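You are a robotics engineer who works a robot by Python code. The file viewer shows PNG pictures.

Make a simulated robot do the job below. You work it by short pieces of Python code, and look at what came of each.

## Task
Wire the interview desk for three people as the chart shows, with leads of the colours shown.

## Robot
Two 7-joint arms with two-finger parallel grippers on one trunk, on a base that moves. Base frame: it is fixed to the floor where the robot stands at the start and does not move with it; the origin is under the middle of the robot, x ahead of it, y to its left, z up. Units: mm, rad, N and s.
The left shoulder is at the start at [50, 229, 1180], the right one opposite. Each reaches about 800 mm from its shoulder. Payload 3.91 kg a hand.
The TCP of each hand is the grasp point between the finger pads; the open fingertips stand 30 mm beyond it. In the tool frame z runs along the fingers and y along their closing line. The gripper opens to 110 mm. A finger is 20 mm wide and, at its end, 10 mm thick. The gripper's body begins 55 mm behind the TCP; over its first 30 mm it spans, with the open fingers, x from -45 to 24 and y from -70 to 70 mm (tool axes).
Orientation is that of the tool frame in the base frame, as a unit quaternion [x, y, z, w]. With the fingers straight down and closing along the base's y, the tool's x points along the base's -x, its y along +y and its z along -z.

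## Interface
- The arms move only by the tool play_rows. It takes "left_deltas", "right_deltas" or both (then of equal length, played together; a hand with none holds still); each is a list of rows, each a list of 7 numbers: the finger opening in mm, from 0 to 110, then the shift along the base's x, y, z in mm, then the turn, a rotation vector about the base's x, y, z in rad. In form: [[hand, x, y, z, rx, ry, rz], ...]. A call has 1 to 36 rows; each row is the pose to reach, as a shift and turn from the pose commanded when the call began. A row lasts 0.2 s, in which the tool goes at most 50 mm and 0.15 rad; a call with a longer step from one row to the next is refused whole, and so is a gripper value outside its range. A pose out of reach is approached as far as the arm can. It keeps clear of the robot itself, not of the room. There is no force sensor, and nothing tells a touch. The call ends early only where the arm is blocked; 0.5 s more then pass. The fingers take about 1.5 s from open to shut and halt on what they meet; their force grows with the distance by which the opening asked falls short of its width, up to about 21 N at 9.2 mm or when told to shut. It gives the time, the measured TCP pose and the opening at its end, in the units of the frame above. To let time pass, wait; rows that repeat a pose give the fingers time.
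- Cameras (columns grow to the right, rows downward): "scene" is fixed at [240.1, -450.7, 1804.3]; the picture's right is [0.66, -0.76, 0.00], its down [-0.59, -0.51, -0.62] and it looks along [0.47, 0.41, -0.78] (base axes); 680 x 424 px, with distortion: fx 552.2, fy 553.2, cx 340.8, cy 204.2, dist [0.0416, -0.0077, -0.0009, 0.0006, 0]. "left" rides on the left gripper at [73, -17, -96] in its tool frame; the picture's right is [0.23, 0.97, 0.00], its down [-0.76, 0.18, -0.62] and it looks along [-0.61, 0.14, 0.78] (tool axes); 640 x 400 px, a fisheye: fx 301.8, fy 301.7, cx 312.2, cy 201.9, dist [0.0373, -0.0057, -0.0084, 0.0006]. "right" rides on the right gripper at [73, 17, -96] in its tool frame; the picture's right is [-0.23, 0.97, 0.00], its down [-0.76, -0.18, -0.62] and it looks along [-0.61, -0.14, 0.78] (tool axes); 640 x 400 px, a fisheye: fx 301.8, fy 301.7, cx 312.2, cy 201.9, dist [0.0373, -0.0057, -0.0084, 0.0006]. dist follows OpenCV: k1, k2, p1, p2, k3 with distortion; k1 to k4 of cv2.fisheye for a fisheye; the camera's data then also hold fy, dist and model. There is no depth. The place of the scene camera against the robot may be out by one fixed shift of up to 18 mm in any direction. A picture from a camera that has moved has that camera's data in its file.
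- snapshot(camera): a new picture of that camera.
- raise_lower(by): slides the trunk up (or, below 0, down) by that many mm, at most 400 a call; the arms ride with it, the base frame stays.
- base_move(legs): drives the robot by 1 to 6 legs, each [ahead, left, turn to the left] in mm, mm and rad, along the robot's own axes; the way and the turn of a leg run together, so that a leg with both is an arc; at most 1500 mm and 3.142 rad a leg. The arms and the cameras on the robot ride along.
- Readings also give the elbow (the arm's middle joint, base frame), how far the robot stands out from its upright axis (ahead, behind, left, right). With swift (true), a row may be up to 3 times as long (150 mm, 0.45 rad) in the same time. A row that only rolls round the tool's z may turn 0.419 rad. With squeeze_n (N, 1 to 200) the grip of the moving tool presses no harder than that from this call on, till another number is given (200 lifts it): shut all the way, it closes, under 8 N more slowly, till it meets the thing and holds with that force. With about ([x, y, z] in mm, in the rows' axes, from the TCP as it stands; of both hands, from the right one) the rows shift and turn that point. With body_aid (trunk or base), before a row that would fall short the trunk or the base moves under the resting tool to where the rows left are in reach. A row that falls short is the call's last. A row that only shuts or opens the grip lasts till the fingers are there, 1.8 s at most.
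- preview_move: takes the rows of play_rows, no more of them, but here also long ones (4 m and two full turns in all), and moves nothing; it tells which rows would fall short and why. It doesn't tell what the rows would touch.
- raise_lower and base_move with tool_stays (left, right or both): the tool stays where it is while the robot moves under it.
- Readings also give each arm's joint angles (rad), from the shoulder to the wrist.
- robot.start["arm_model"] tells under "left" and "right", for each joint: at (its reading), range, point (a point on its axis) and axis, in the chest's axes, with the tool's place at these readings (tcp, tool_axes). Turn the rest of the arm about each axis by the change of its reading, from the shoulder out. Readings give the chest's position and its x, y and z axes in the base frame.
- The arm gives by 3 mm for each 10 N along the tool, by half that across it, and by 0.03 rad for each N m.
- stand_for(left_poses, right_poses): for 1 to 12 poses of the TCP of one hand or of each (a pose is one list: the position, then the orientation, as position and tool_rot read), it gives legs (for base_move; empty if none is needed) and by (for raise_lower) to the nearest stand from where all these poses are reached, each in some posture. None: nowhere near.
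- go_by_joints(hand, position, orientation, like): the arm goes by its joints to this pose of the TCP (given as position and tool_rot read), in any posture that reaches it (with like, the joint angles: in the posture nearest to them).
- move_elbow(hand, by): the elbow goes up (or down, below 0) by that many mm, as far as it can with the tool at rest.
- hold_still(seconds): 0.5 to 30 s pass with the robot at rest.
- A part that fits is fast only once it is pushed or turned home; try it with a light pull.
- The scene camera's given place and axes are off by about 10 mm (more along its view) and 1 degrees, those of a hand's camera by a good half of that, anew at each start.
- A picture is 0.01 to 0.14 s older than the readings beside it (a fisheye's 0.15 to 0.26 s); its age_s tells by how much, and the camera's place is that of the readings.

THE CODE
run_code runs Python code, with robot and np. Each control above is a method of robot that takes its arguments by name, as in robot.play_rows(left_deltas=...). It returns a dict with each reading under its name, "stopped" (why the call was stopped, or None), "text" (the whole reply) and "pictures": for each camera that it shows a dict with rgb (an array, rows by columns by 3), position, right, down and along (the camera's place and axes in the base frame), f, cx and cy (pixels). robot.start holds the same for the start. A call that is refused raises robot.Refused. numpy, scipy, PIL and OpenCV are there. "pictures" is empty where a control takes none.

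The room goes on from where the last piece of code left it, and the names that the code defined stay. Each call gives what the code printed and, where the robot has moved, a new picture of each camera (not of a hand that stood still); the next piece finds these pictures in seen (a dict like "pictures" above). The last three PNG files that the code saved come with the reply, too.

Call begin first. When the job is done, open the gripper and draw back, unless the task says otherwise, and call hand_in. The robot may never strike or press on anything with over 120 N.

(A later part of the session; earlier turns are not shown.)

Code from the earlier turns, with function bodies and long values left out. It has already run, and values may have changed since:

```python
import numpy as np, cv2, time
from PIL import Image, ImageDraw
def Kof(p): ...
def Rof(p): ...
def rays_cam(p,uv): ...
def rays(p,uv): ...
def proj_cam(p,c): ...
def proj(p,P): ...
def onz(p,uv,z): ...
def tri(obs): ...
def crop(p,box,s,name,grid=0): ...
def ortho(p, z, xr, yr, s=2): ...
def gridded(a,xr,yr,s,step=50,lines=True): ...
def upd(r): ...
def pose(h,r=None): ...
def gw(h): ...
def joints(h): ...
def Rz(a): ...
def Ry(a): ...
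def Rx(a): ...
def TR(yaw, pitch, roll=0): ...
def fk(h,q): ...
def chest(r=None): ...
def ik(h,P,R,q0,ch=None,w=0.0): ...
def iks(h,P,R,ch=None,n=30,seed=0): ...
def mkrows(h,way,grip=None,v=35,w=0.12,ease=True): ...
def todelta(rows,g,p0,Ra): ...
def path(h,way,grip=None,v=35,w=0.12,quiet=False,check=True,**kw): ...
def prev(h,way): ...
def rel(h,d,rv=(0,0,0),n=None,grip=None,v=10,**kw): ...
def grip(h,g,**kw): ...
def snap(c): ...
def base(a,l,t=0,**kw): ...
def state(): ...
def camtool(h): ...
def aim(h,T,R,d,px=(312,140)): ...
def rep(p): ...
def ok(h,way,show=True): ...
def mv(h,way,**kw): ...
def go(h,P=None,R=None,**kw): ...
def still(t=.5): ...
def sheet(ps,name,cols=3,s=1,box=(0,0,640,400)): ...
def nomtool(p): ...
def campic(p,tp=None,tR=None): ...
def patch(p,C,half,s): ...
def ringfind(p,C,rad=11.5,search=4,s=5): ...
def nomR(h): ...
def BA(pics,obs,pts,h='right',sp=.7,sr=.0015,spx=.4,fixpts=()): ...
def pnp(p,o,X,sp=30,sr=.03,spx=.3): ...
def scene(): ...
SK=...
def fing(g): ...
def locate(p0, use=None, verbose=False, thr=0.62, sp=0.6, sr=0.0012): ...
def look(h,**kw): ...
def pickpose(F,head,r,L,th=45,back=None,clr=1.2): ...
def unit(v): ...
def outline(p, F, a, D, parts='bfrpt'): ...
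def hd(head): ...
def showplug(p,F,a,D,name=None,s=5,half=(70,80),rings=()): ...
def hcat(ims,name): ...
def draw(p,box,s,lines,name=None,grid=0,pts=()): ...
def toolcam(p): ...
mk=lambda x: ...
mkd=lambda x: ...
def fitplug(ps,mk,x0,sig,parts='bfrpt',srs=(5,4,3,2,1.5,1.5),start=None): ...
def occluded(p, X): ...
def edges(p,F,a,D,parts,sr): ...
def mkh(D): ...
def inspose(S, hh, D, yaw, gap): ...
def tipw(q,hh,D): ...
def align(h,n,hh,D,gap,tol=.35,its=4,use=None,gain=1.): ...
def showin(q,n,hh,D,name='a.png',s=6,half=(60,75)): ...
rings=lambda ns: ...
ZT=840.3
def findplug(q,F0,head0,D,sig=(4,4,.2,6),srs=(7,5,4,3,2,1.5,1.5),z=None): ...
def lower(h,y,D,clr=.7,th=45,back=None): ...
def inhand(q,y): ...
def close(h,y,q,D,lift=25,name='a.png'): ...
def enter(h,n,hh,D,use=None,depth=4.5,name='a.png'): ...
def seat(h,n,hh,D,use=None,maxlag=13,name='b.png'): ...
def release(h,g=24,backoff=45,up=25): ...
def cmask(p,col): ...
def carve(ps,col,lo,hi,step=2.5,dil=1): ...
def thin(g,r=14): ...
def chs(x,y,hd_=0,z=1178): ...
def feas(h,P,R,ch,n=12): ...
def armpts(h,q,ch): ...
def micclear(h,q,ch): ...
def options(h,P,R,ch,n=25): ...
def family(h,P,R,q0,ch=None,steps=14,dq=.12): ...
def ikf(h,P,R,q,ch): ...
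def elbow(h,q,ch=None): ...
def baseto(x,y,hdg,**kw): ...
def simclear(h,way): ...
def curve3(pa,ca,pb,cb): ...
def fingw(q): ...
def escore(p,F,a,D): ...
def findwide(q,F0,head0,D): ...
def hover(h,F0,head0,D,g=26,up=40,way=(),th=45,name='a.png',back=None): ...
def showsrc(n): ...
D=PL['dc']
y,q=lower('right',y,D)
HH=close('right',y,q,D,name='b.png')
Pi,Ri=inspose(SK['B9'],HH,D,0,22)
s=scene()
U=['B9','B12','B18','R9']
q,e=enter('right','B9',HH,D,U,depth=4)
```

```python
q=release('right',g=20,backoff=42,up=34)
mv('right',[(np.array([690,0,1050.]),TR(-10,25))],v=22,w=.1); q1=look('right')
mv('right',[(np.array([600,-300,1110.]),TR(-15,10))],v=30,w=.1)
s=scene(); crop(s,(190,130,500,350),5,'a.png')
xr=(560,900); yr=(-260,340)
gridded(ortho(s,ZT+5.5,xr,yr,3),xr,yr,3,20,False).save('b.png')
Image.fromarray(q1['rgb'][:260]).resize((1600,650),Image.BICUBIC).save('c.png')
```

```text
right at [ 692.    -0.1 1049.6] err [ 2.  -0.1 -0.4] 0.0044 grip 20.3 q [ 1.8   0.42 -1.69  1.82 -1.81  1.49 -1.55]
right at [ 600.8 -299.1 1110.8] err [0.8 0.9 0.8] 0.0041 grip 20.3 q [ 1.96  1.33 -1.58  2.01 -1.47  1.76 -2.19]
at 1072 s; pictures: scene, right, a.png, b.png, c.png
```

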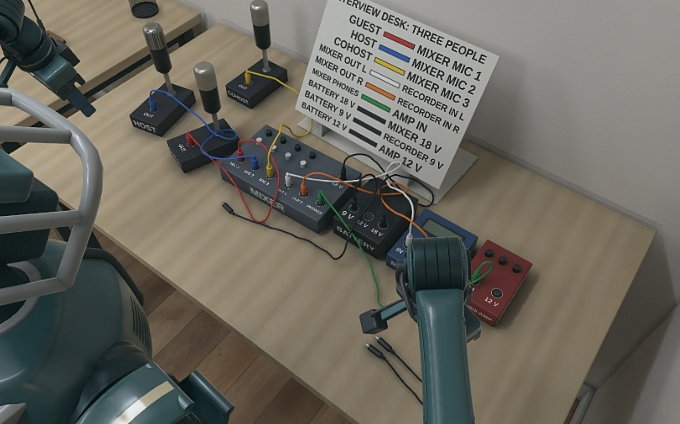

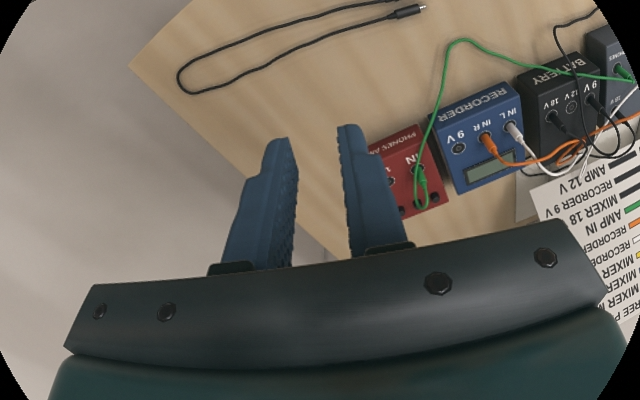

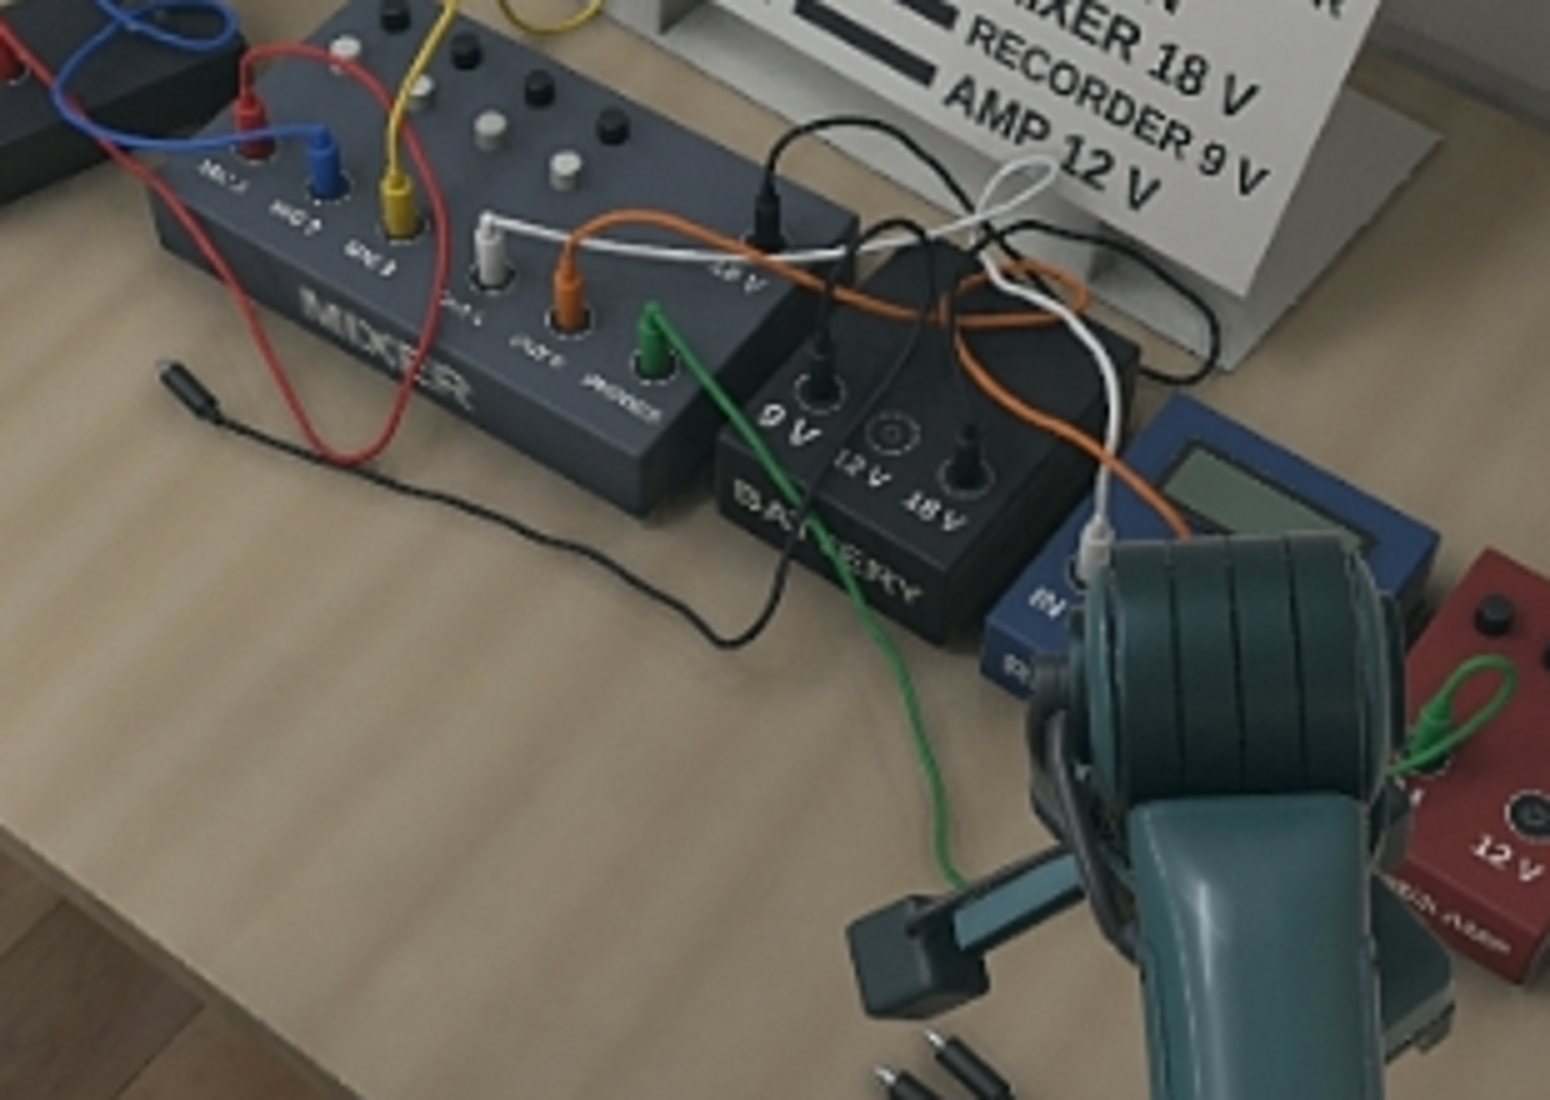

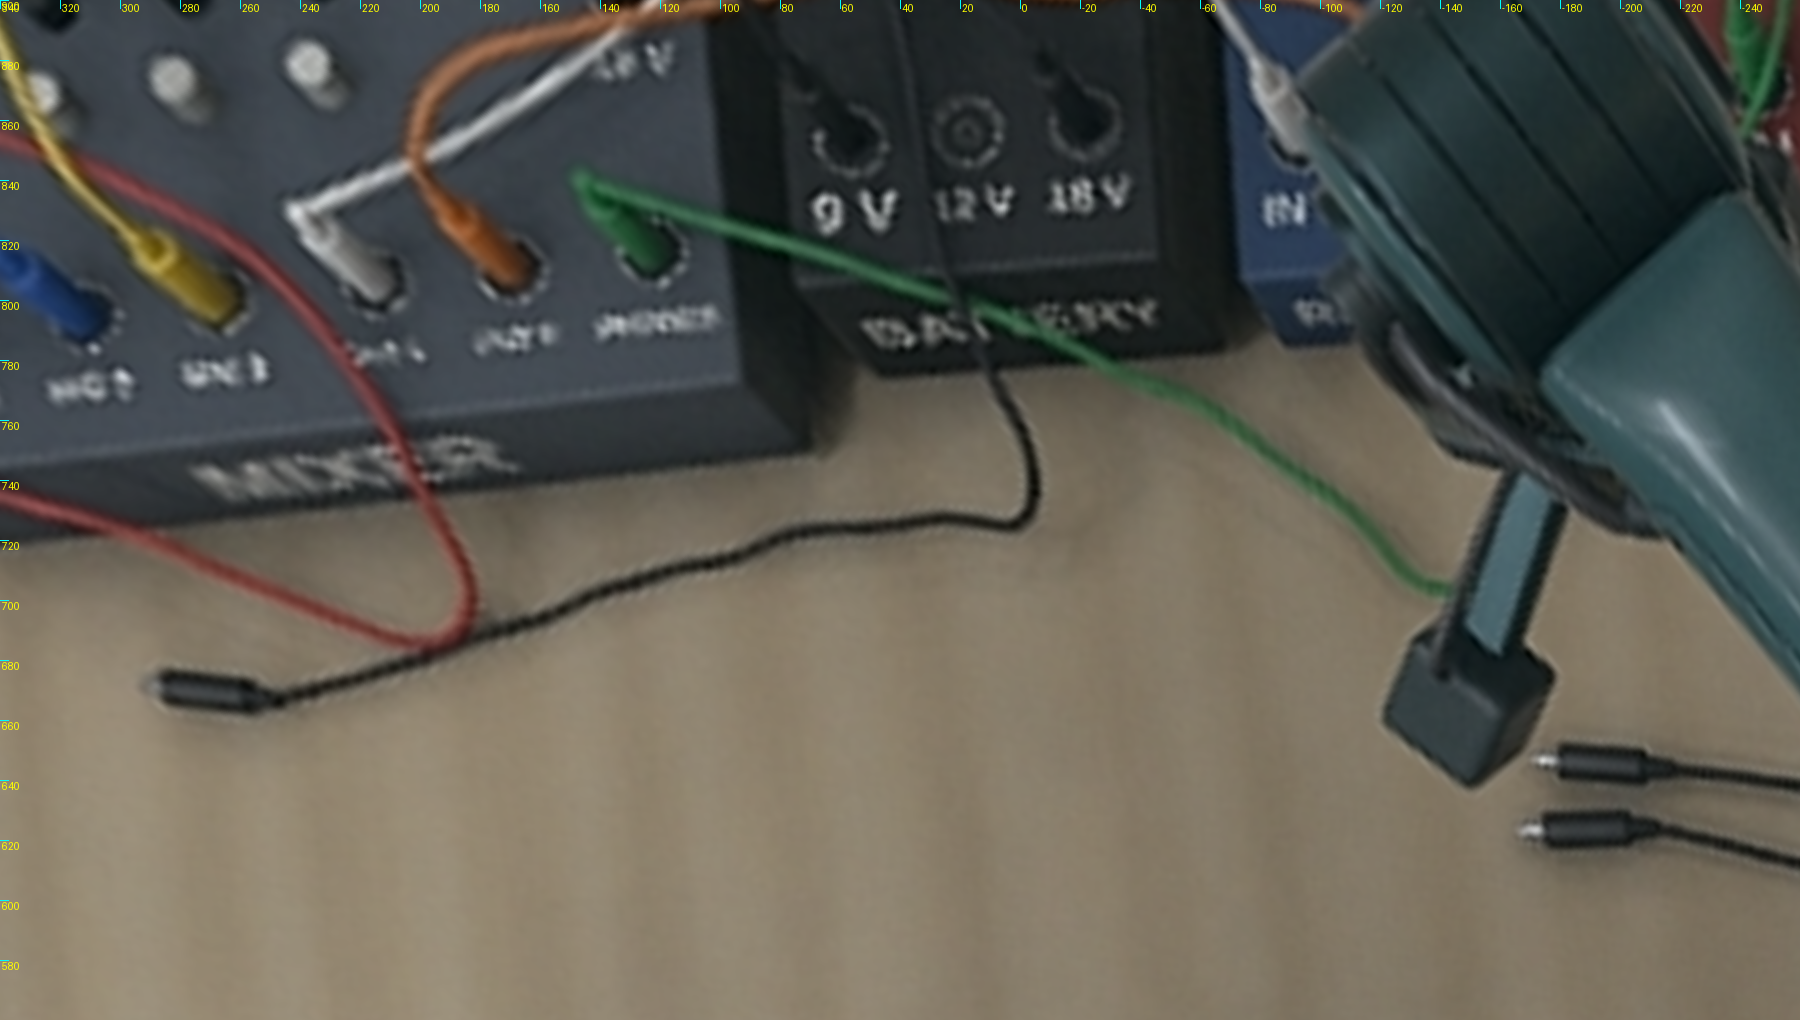

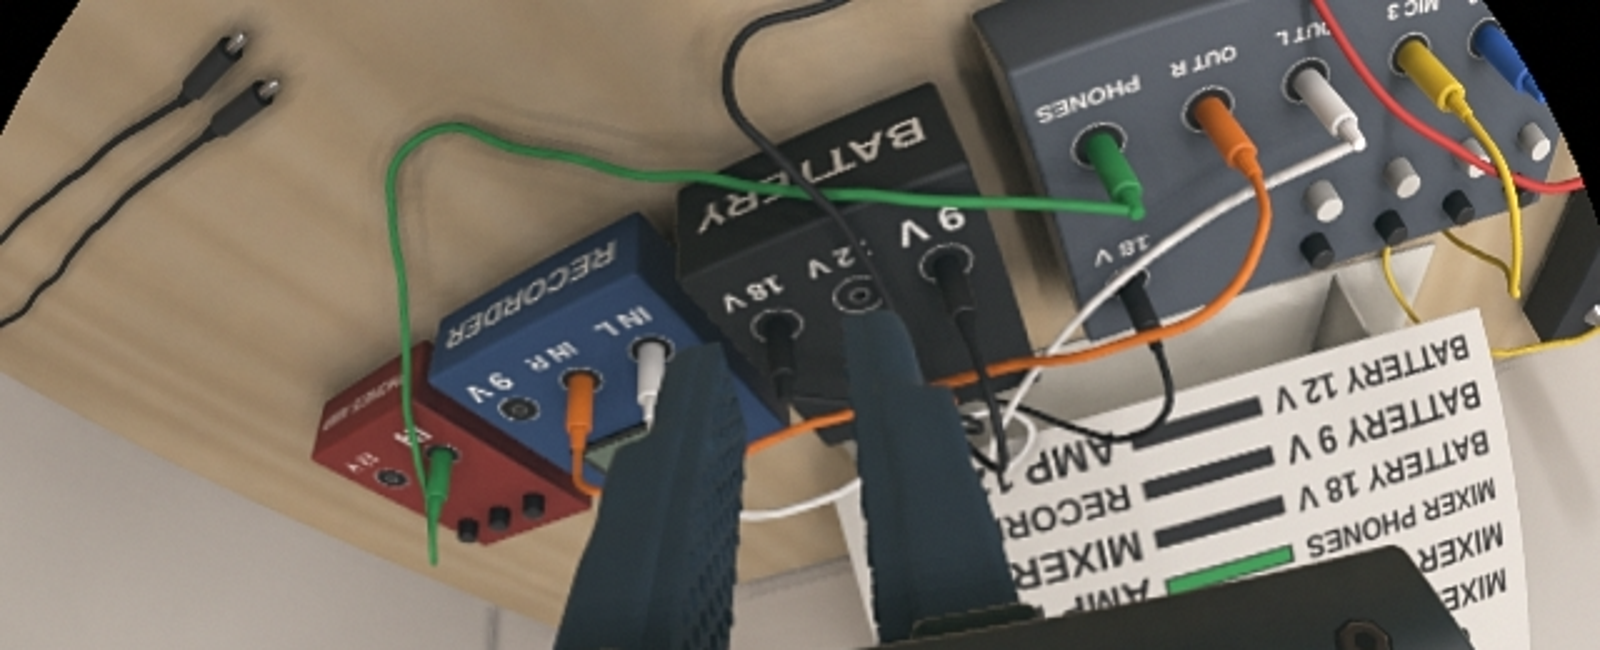

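```python
y,q=hover('right',[671,287],84,D,g=24,way=[(np.array([620,0,1070.]),TR(-45,-5)),(np.array([650,210,990.]),TR(-80,-35))])
if abs(y[3]-84)<8 and np.linalg.norm(y[:2]-[671,287])<8:
    y,q=lower('right',y,D); HH=close('right',y,q,D,name='b.png')
```

```text
right at [665.8 251.3 909.9] err [-1.56 -1.05  0.62] 0.0043 grip 24.4 q [ 1.41  0.03 -1.76  1.31 -1.47  0.57 -0.29]
plug [670.3  282.64 845.91  82.93] (0.18, np.float64(2.27)) ['M1', 'M2', 'M3']
lower [671.38 282.46 845.88  82.65] 0.3 d [ 0.75 -0.38 -8.1 ] [ 0.24  0.21 -0.15]
lower [671.26 282.17 845.87  82.8 ] 0.29 d [-0.37 -0.28 -0.13] [-0.06 -0.07 -0.03]
grip 10.2 10.2 h0 [-6.4  -0.1  26.9  44.95  0.2 ] hh [-6.33 -0.22 26.81 44.98  0.1 ] 0.32
at 1086 s; pictures: scene, right, a.png, b.png
```

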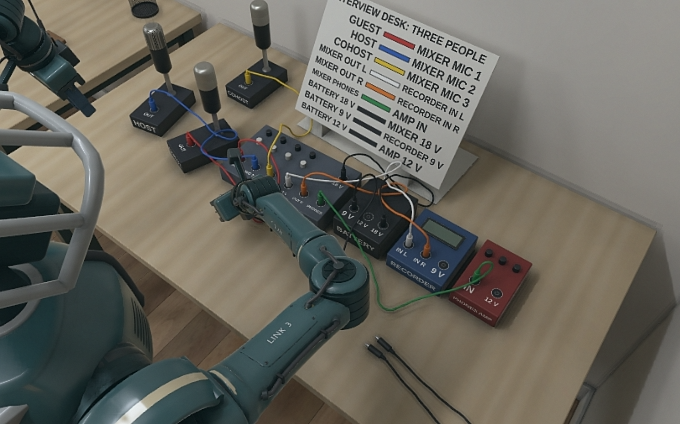

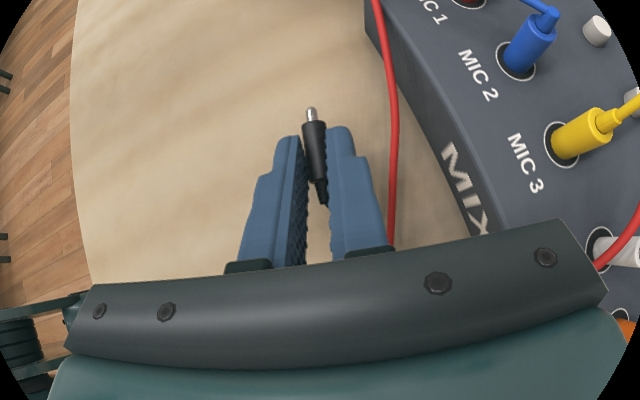

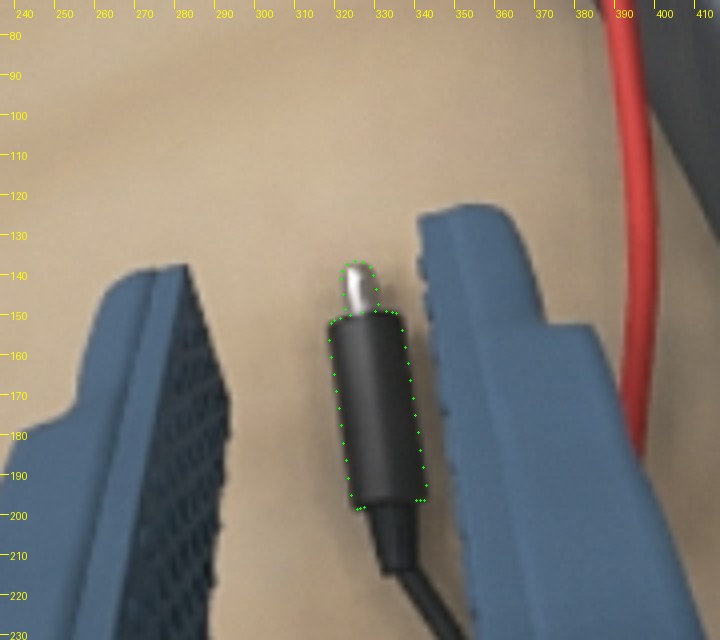

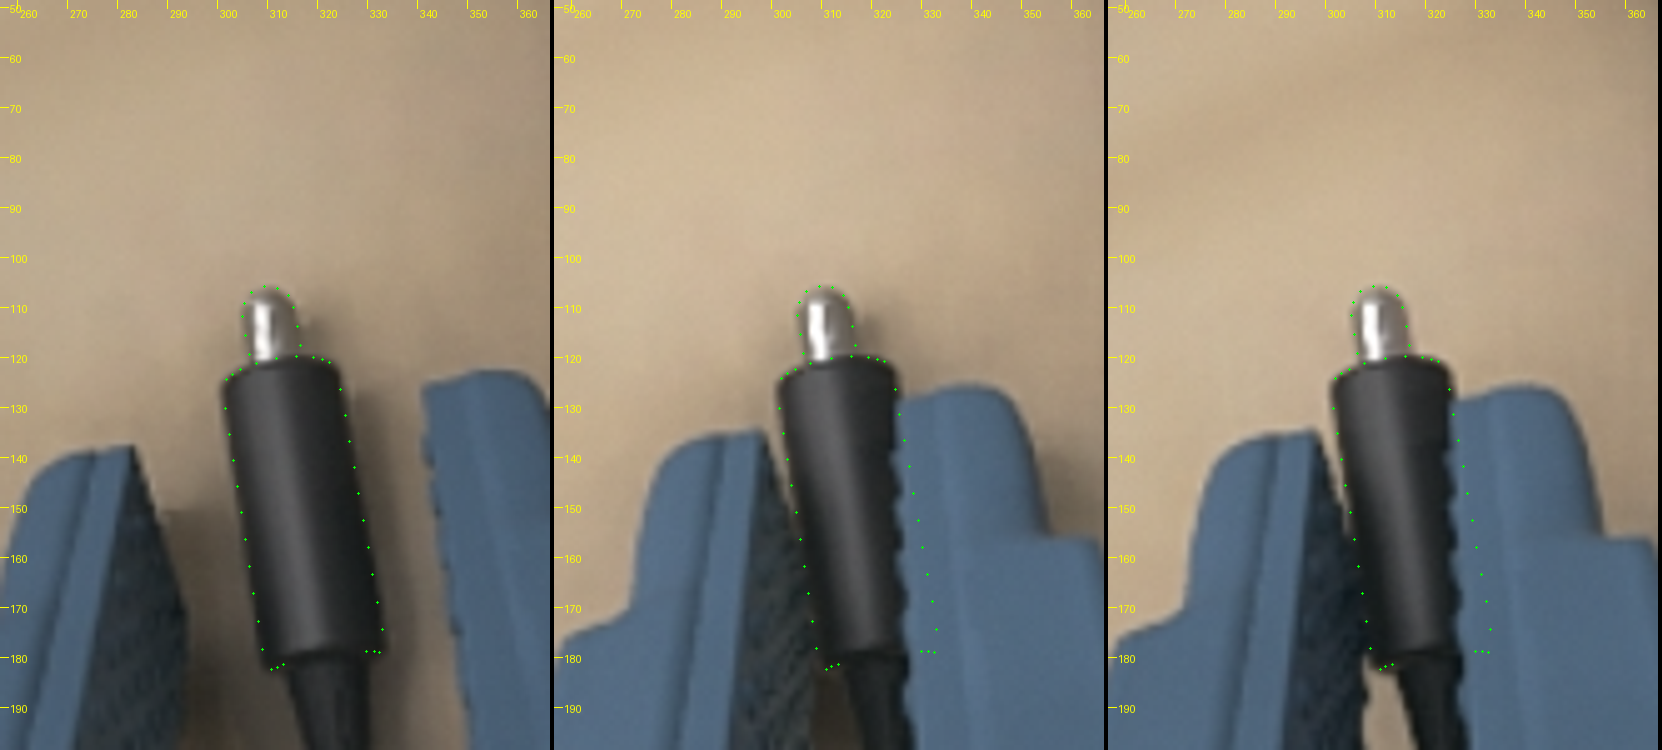

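```python
mv('right',[(np.array([615,235,915.]),TR(-92,-40)),(np.array([600,100,1100.]),TR(-55,-5)),(np.array([640,-190,1270.]),TR(-25,40))],v=22,w=.09); state()
way=[(np.array([800,-330,1270.]),TR(-25,50)),(np.array([950,-300,1220.]),TR(-15,50))]
print(ok('right',way)); print(simclear('right',way))
```

```text
right at [ 640.8 -190.5 1269.9] err [ 0.8 -0.5 -0.1] 0.0069 grip 10.1 q [ 2.36  0.88 -1.65  1.96 -1.61  1.8  -1.74]
left [ 516.5  415.2 1170.3] z [ 0.26 -0.   -0.97] g 20.8 q [ 2.52  1.49 -1.82  2.2  -1.26  1.88 -2.39] elb [282.8, 595.2, 1204.4]
right [ 640.8 -190.5 1269.9] z [ 0.58 -0.27 -0.77] g 10.1 q [ 2.36  0.88 -1.65  1.96 -1.61  1.8  -1.74] elb [403.2, -397.4, 1317.7]
base [204.3, 55.4, 0.004] chest [202.1, 59.5, 1167.6] [469.0, 295.0, 599.0, 516.0] [-388.0, 115.0]
True
[611. 793. 754.]
at 1094 s; pictures: scene, right
```

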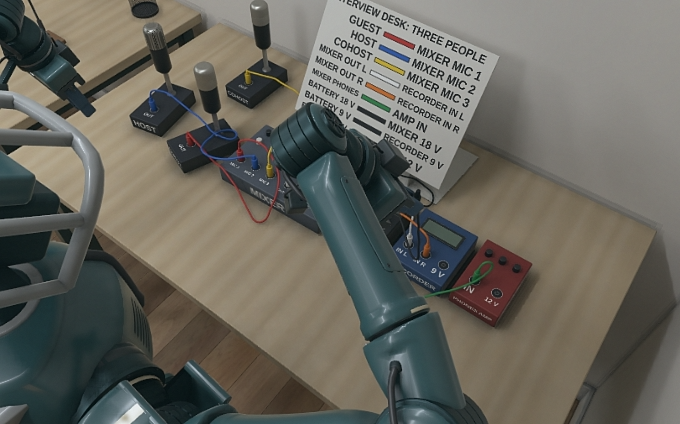

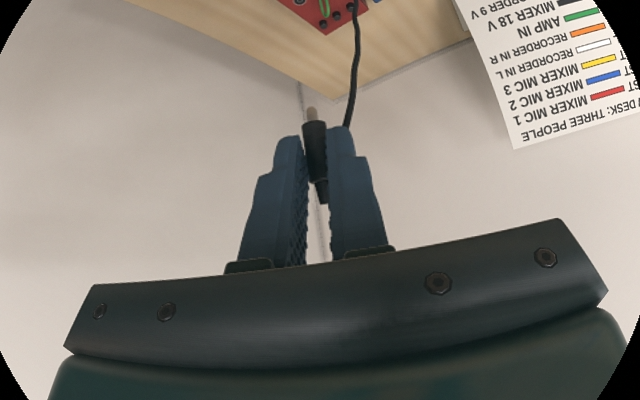

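```python
mv('right',[(np.array([800,-320,1260.]),TR(-25,50)),(np.array([960,-290,1190.]),TR(-15,50))],v=20,w=.09); state()
s=scene(); crop(s,(300,90,600,330),5,'a.png')
```

```text
right at [ 959.5 -289.7 1189.4] err [-0.5  0.3 -0.6] 0.0058 grip 10.1 q [ 1.85  0.46 -1.7   0.65 -1.84  1.   -2.59]
left [ 516.5  415.1 1170.3] z [ 0.26 -0.   -0.97] g 20.8 q [ 2.52  1.49 -1.82  2.2  -1.26  1.88 -2.39] elb [282.8, 595.2, 1204.4]
right [ 959.5 -289.7 1189.4] z [ 0.74 -0.2  -0.64] g 10.1 q [ 1.85  0.46 -1.7   0.65 -1.84  1.   -2.59] elb [530.5, -288.9, 1247.4]
base [204.3, 55.4, 0.004] chest [200.9, 58.7, 1169.4] [790.0, 295.0, 599.0, 407.0] [-388.0, 115.0]
at 1103 s; pictures: scene, right, a.png
```

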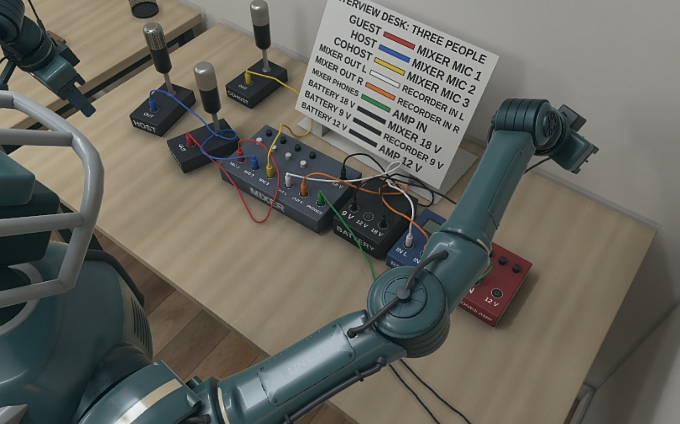

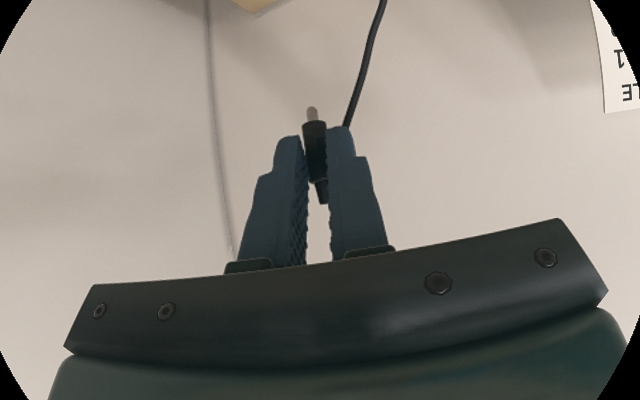

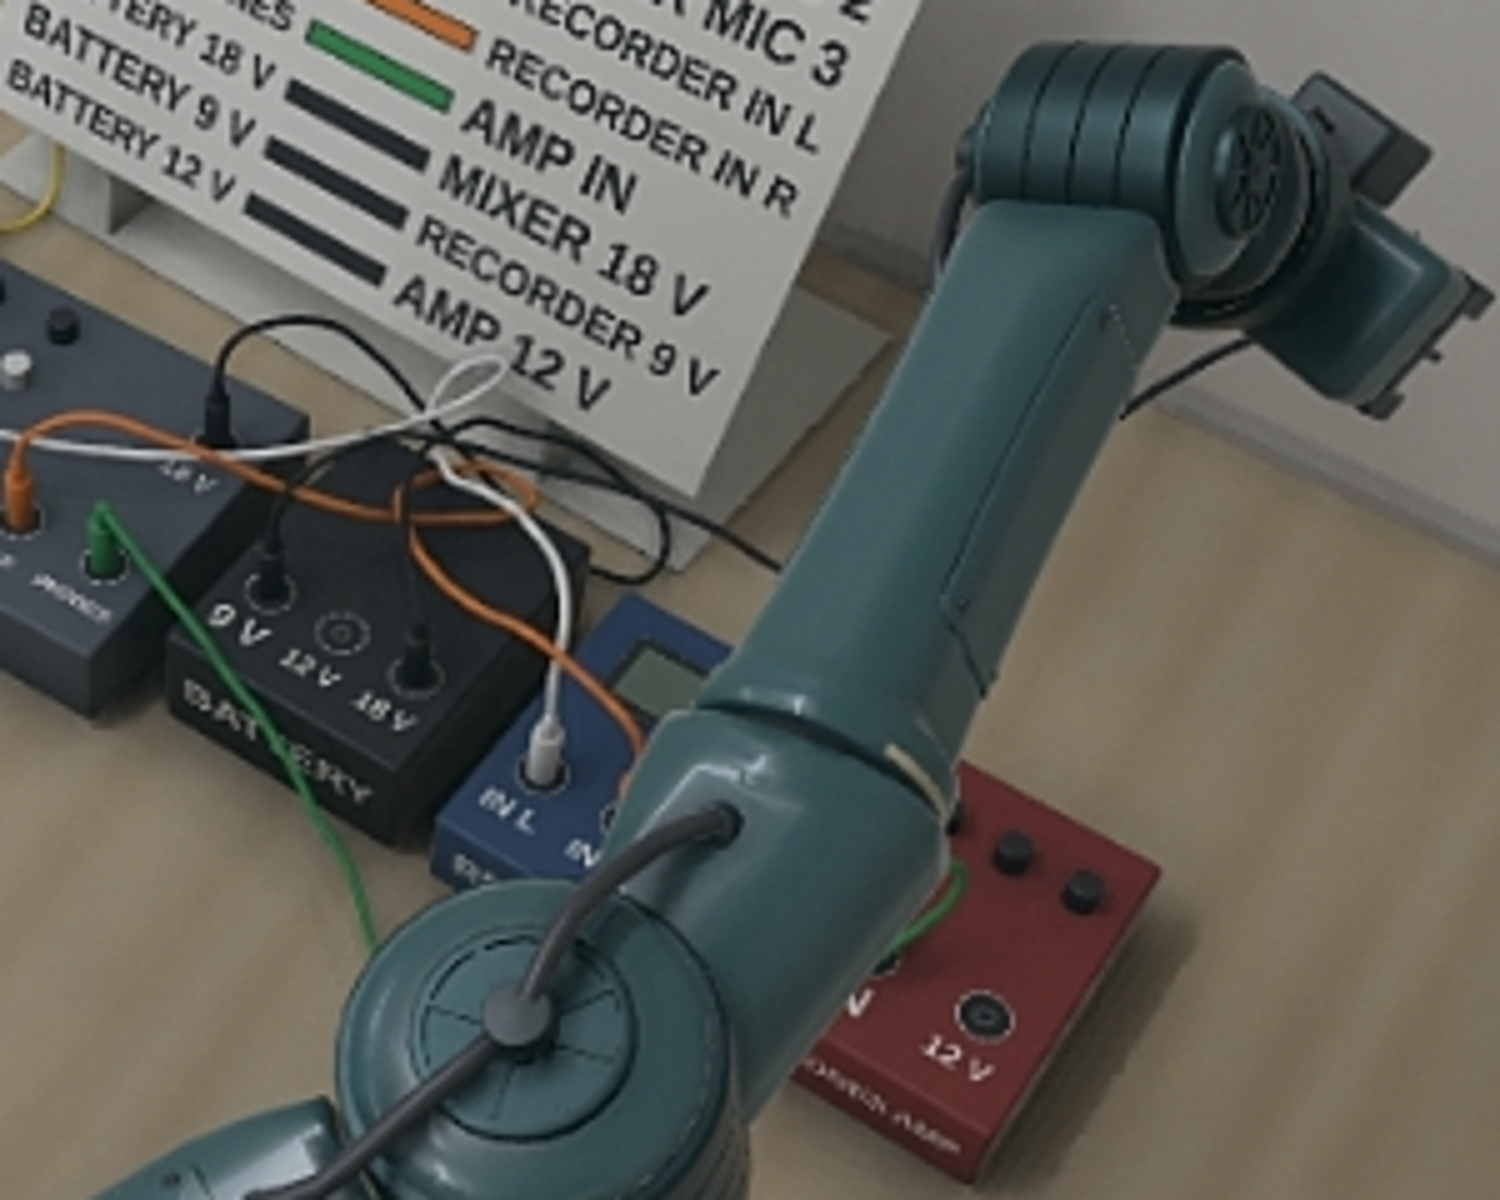

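```python
Pi,Ri=inspose(SK['R9'],HH,D,0,22)
mv('right',[(np.array([975,-230,1050.]),TR(-5,45)),(np.array([860,-195,1035.]),Ri),(Pi+[3,0,40],Ri),(Pi,Ri)],v=16,w=.08)
q=look('right',verbose=True); print(list(q['rings']), tipw(q,HH,D)[0]-SK['R9'])
s=scene(); crop(s,(300,110,600,350),5,'a.png')
```

```text
right at [ 813.8 -187.4  949.9] err [ 0.78  0.57 -1.37] 0.0073 grip 10.1 q [ 1.56  0.85 -1.84  1.68 -2.37  0.86 -1.92]
locate ['A12', 'B18', 'R9', 'RR'] corr [-0.83 -0.36 -0.21] [-0.94  0.12 -1.37] res 0.147
['A12', 'B18', 'R9', 'RR'] [ 0.82  0.14 21.52]
at 1111 s; pictures: scene, right, a.png
```

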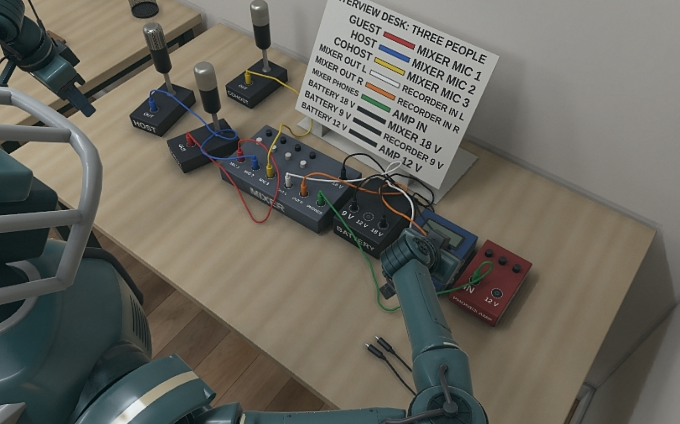

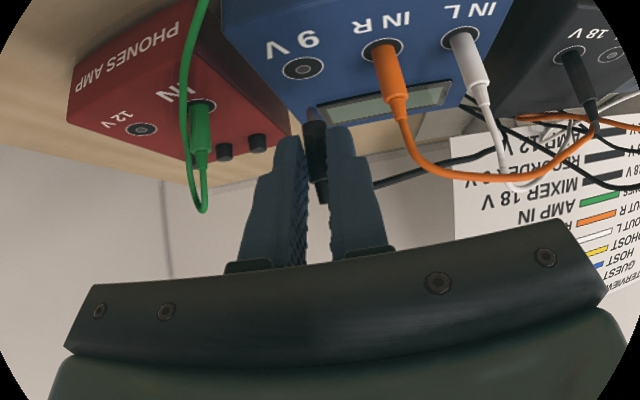

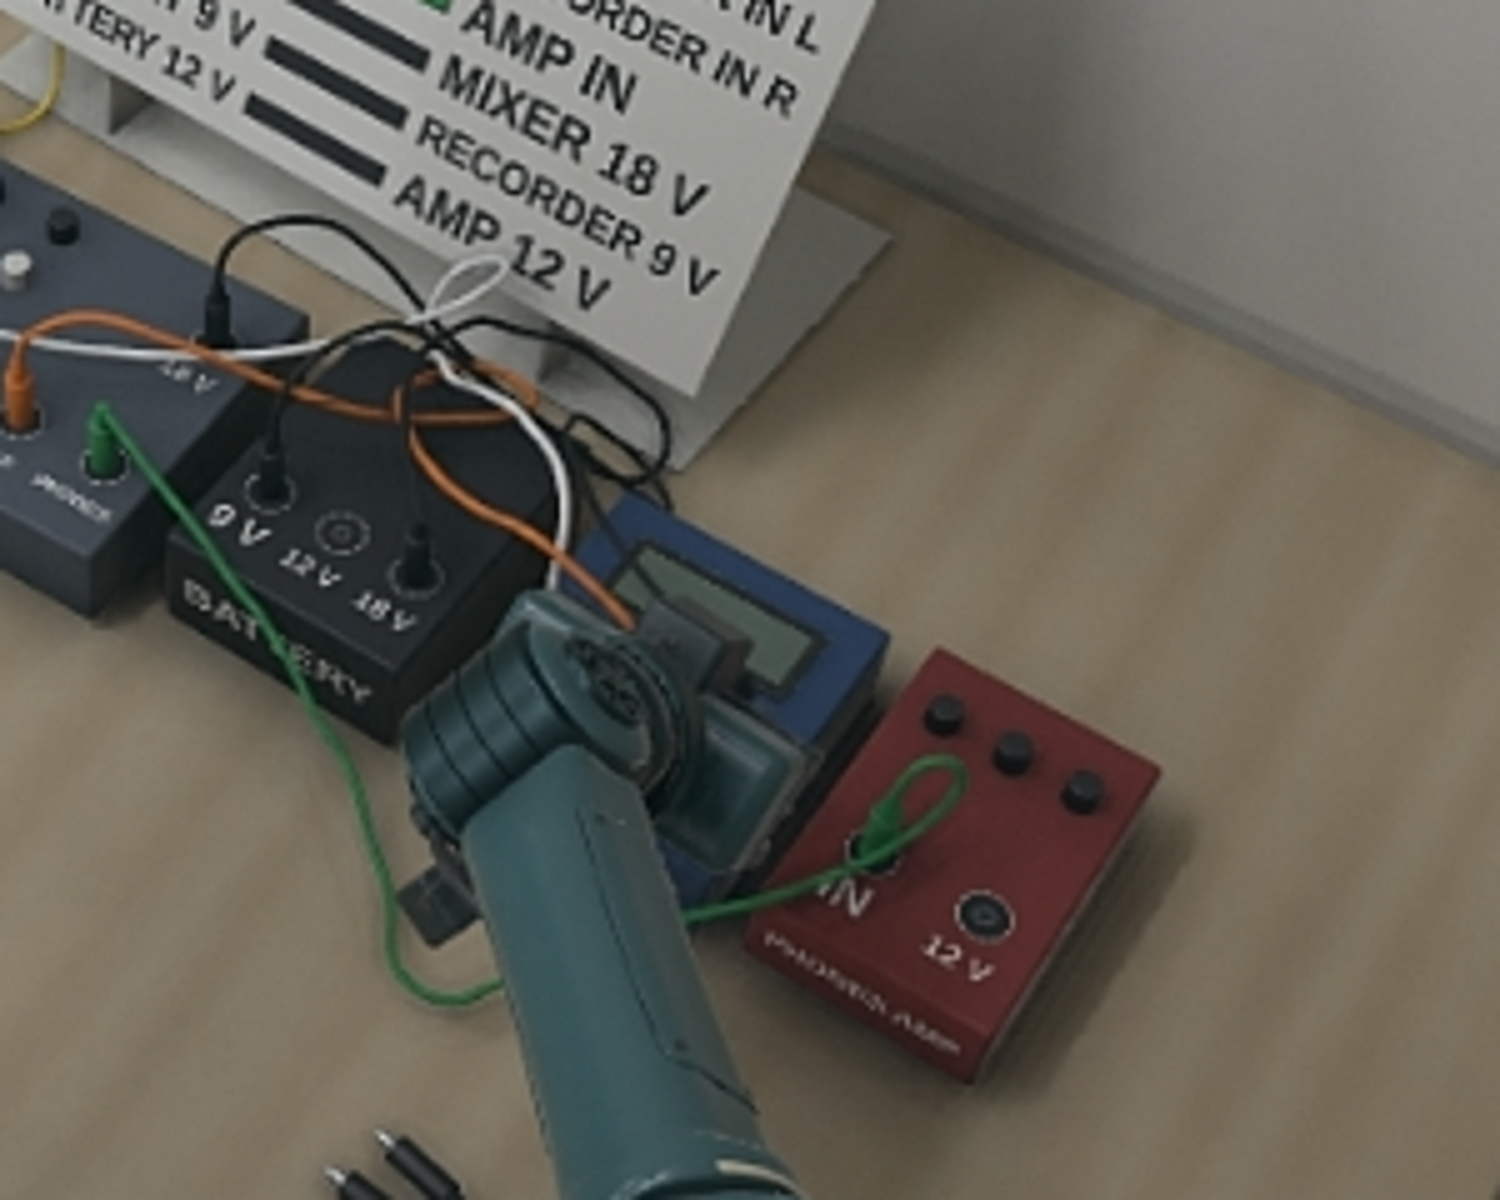

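```python
U=['R9','A12','B12']
q,e=enter('right','R9',HH,D,U,depth=4)
if e[2]<-2.2 and np.linalg.norm(e[:2])<1.3: okk=seat('right','R9',HH,D,U)
```

```text
align R9 err [ -0.63  -0.03 -12.92] tilt [0.29 0.14] ['R9', 'A12']
align R9 err [ 0.12  0.45 -0.34] tilt [0.31 0.11] ['R9', 'A12']
align R9 err [ 0.14  0.46 -7.  ] tilt [0.31 0.11] ['R9', 'A12']
align R9 err [-0.09 -0.97  0.46] tilt [0.3  0.08] ['R9', 'A12']
align R9 err [-0.04  0.65  0.43] tilt [0.28 0.09] ['R9', 'A12']
align R9 err [-0.02  0.5  -0.49] tilt [0.3  0.08] ['R9', 'A12']
entered [-0.25 -0.42 -2.29] [0.54 0.1 ] ['R9', 'A12']
seat cmd -10.0 [ 0.08 -0.47 -4.85] [ 0.88 -0.01] ['R9', 'A12']
seat cmd -16.0 [ 0.12 -0.33 -9.88] [ 0.92 -0.1 ] ['A12']
seat cmd -18.0 [  0.81  -0.15 -10.43] [ 1.16 -0.08] []
seat cmd -20.0 [  1.31   0.11 -10.06] [ 1.38 -0.01] []
done True after light pull [ 0.96 -0.27 -9.5 ] []
at 1125 s; pictures: scene, right, a.png, b.png
```

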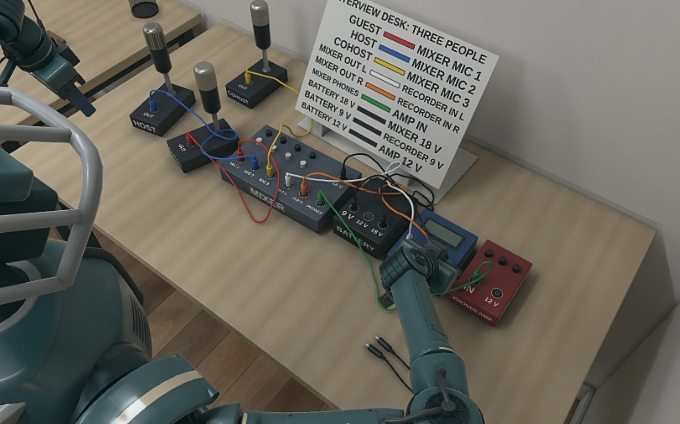

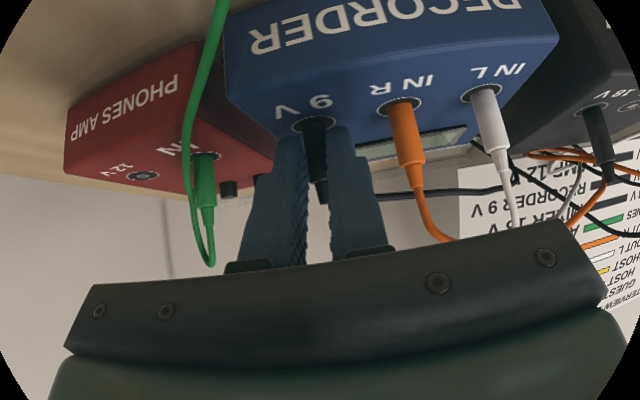

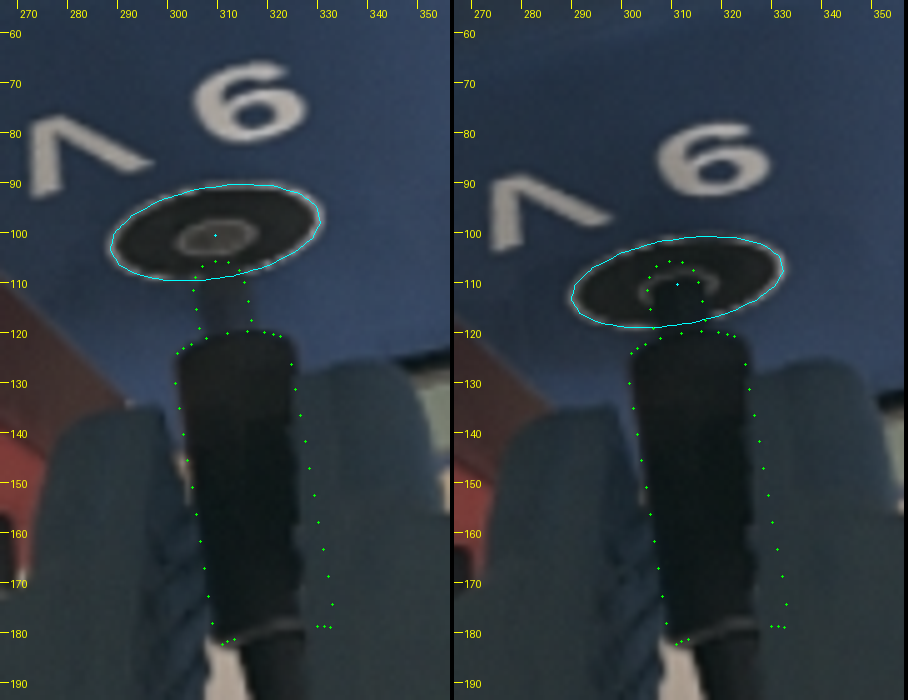

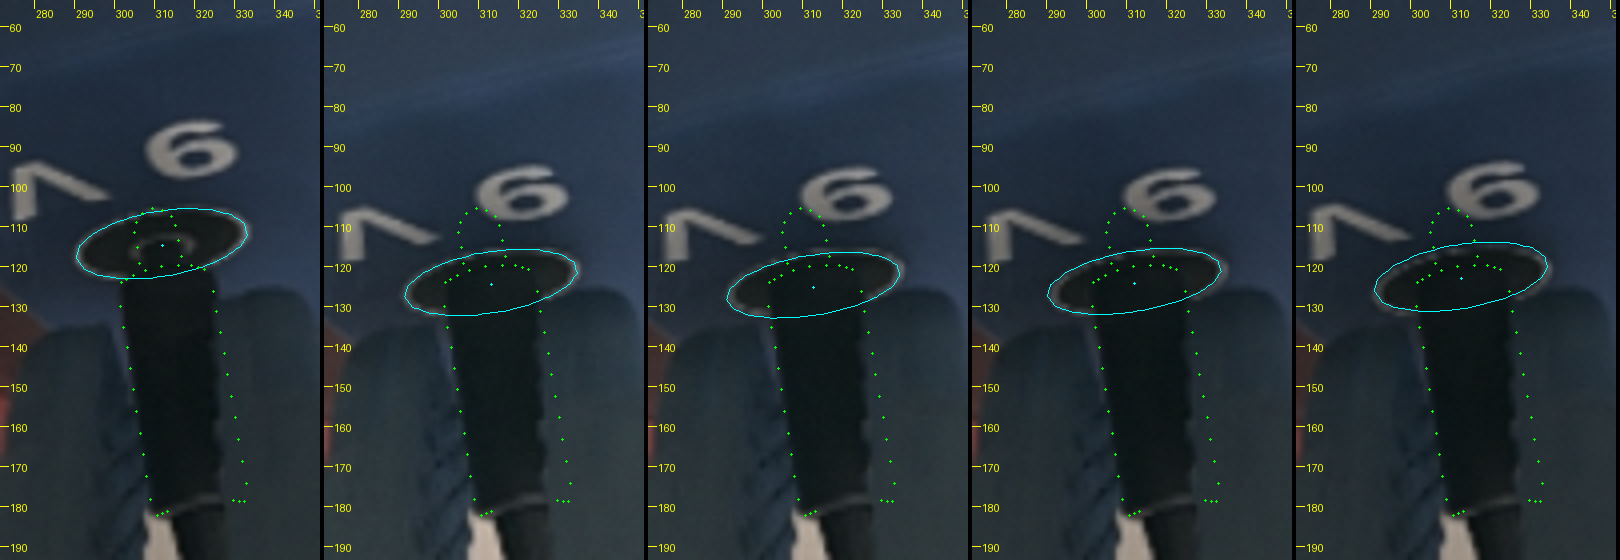

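```python
q=release('right',g=20,backoff=42,up=34)
y,q=hover('right',[623,-174],89,D,g=20,way=[(np.array([700,-200,1030.]),TR(-25,25)),(np.array([640,-220,980.]),TR(-70,-30))])
y2,e2=findwide(q,[646,-179],88,D); print(y2,e2)
```

```text
right at [ 622.9 -207.9  909.6] err [0.51 0.94 0.32] 0.0021 grip 20.3 q [ 1.26  1.26 -1.61  1.72 -0.89  0.99 -1.45]
plug [ 622.88 -176.26  845.88   91.67] (0.14, np.float64(2.12)) []
[ 643.68 -167.94  845.85   89.5 ] (0.75, np.float64(0.18))
at 1136 s; pictures: scene, right, a.png
```

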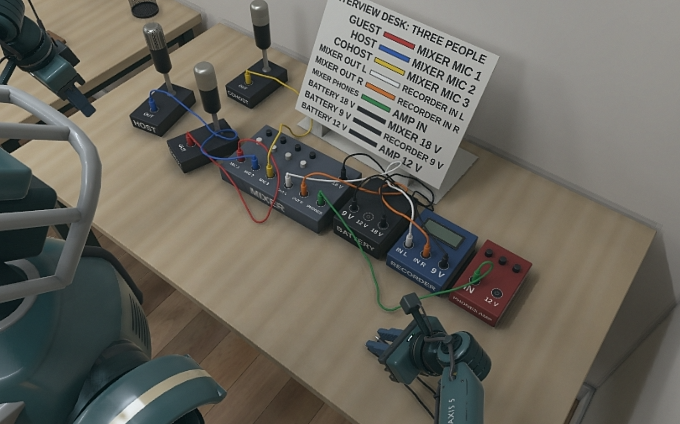

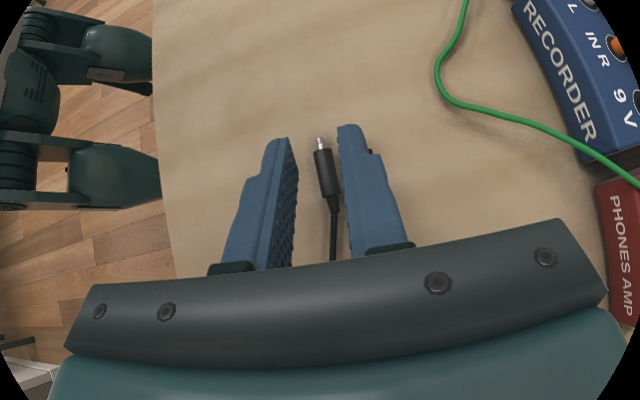

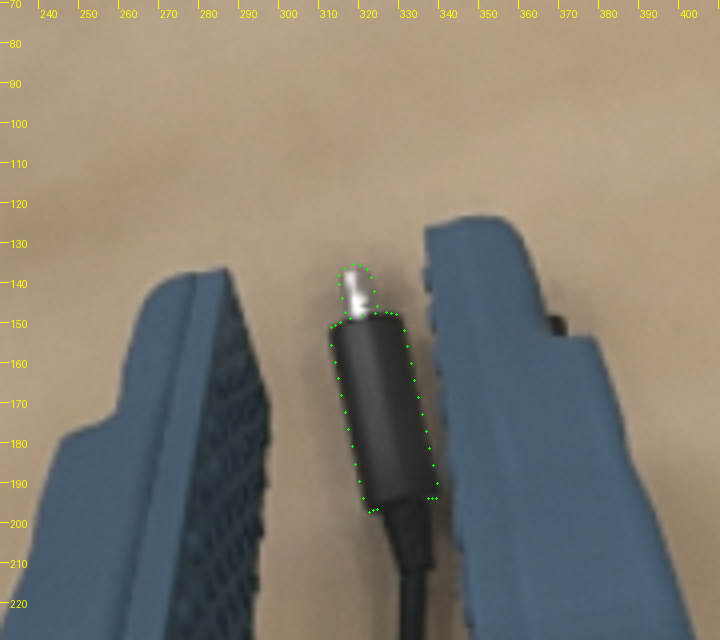

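```python
P,R=pickpose(y[:3],y[3],D['r'],D['L'],45,None,clr=4.5); P=P+[-3.2,0,0]
go('right',P+[0,0,12],R,v=10,quiet=True)
for k in range(2):
    still(); q=campic(snap('right')); y,e=findplug(q,y,y[3],D,(2,2,.1,3),(4,3,2,1.5,1.5))
    P,R=pickpose(y[:3],y[3],D['r'],D['L'],45,None,clr=4.5); P=P+[-3.2,0,0]; d=P+[0,0,9]-q['tp']; print(y,e,d); rel('right',d,v=4)
still(); q=campic(snap('right')); d=P-q['tp']; print(d); rel('right',d,v=3); still(); q=campic(snap('right')); print(P-q['tp']); a1=q['rgb']
print(grip('right',0)); rel('right',[-20,0,0.3],v=5); still(); a2=snap('right')['rgb']; grip('right',20); rel('right',[0,0,10],v=5); still(); q=campic(snap('right'))
y,e=findwide(q,y[:2]+[-23,0],y[3],D); print(y,e)
hcat([crop(a1,(260,90,420,240),4,None),crop(a2,(260,90,420,240),4,None),showplug(q,y[:3],hd(y[3]),D,None,half=(80,75),s=4)],'a.png')
```

```text
[ 621.71 -177.05  845.86   91.91] 0.15 [-0.14  0.72 -2.64]
[ 621.82 -176.95  845.86   91.75] 0.18 [-0.99  0.34 -0.7 ]
[ 0.39 -0.75 -8.5 ]
[0.24 0.5  0.41]
11.2
[ 601.21 -176.87  845.87   86.87] (0.16, np.float64(2.13))
at 1146 s; pictures: scene, right, a.png
```

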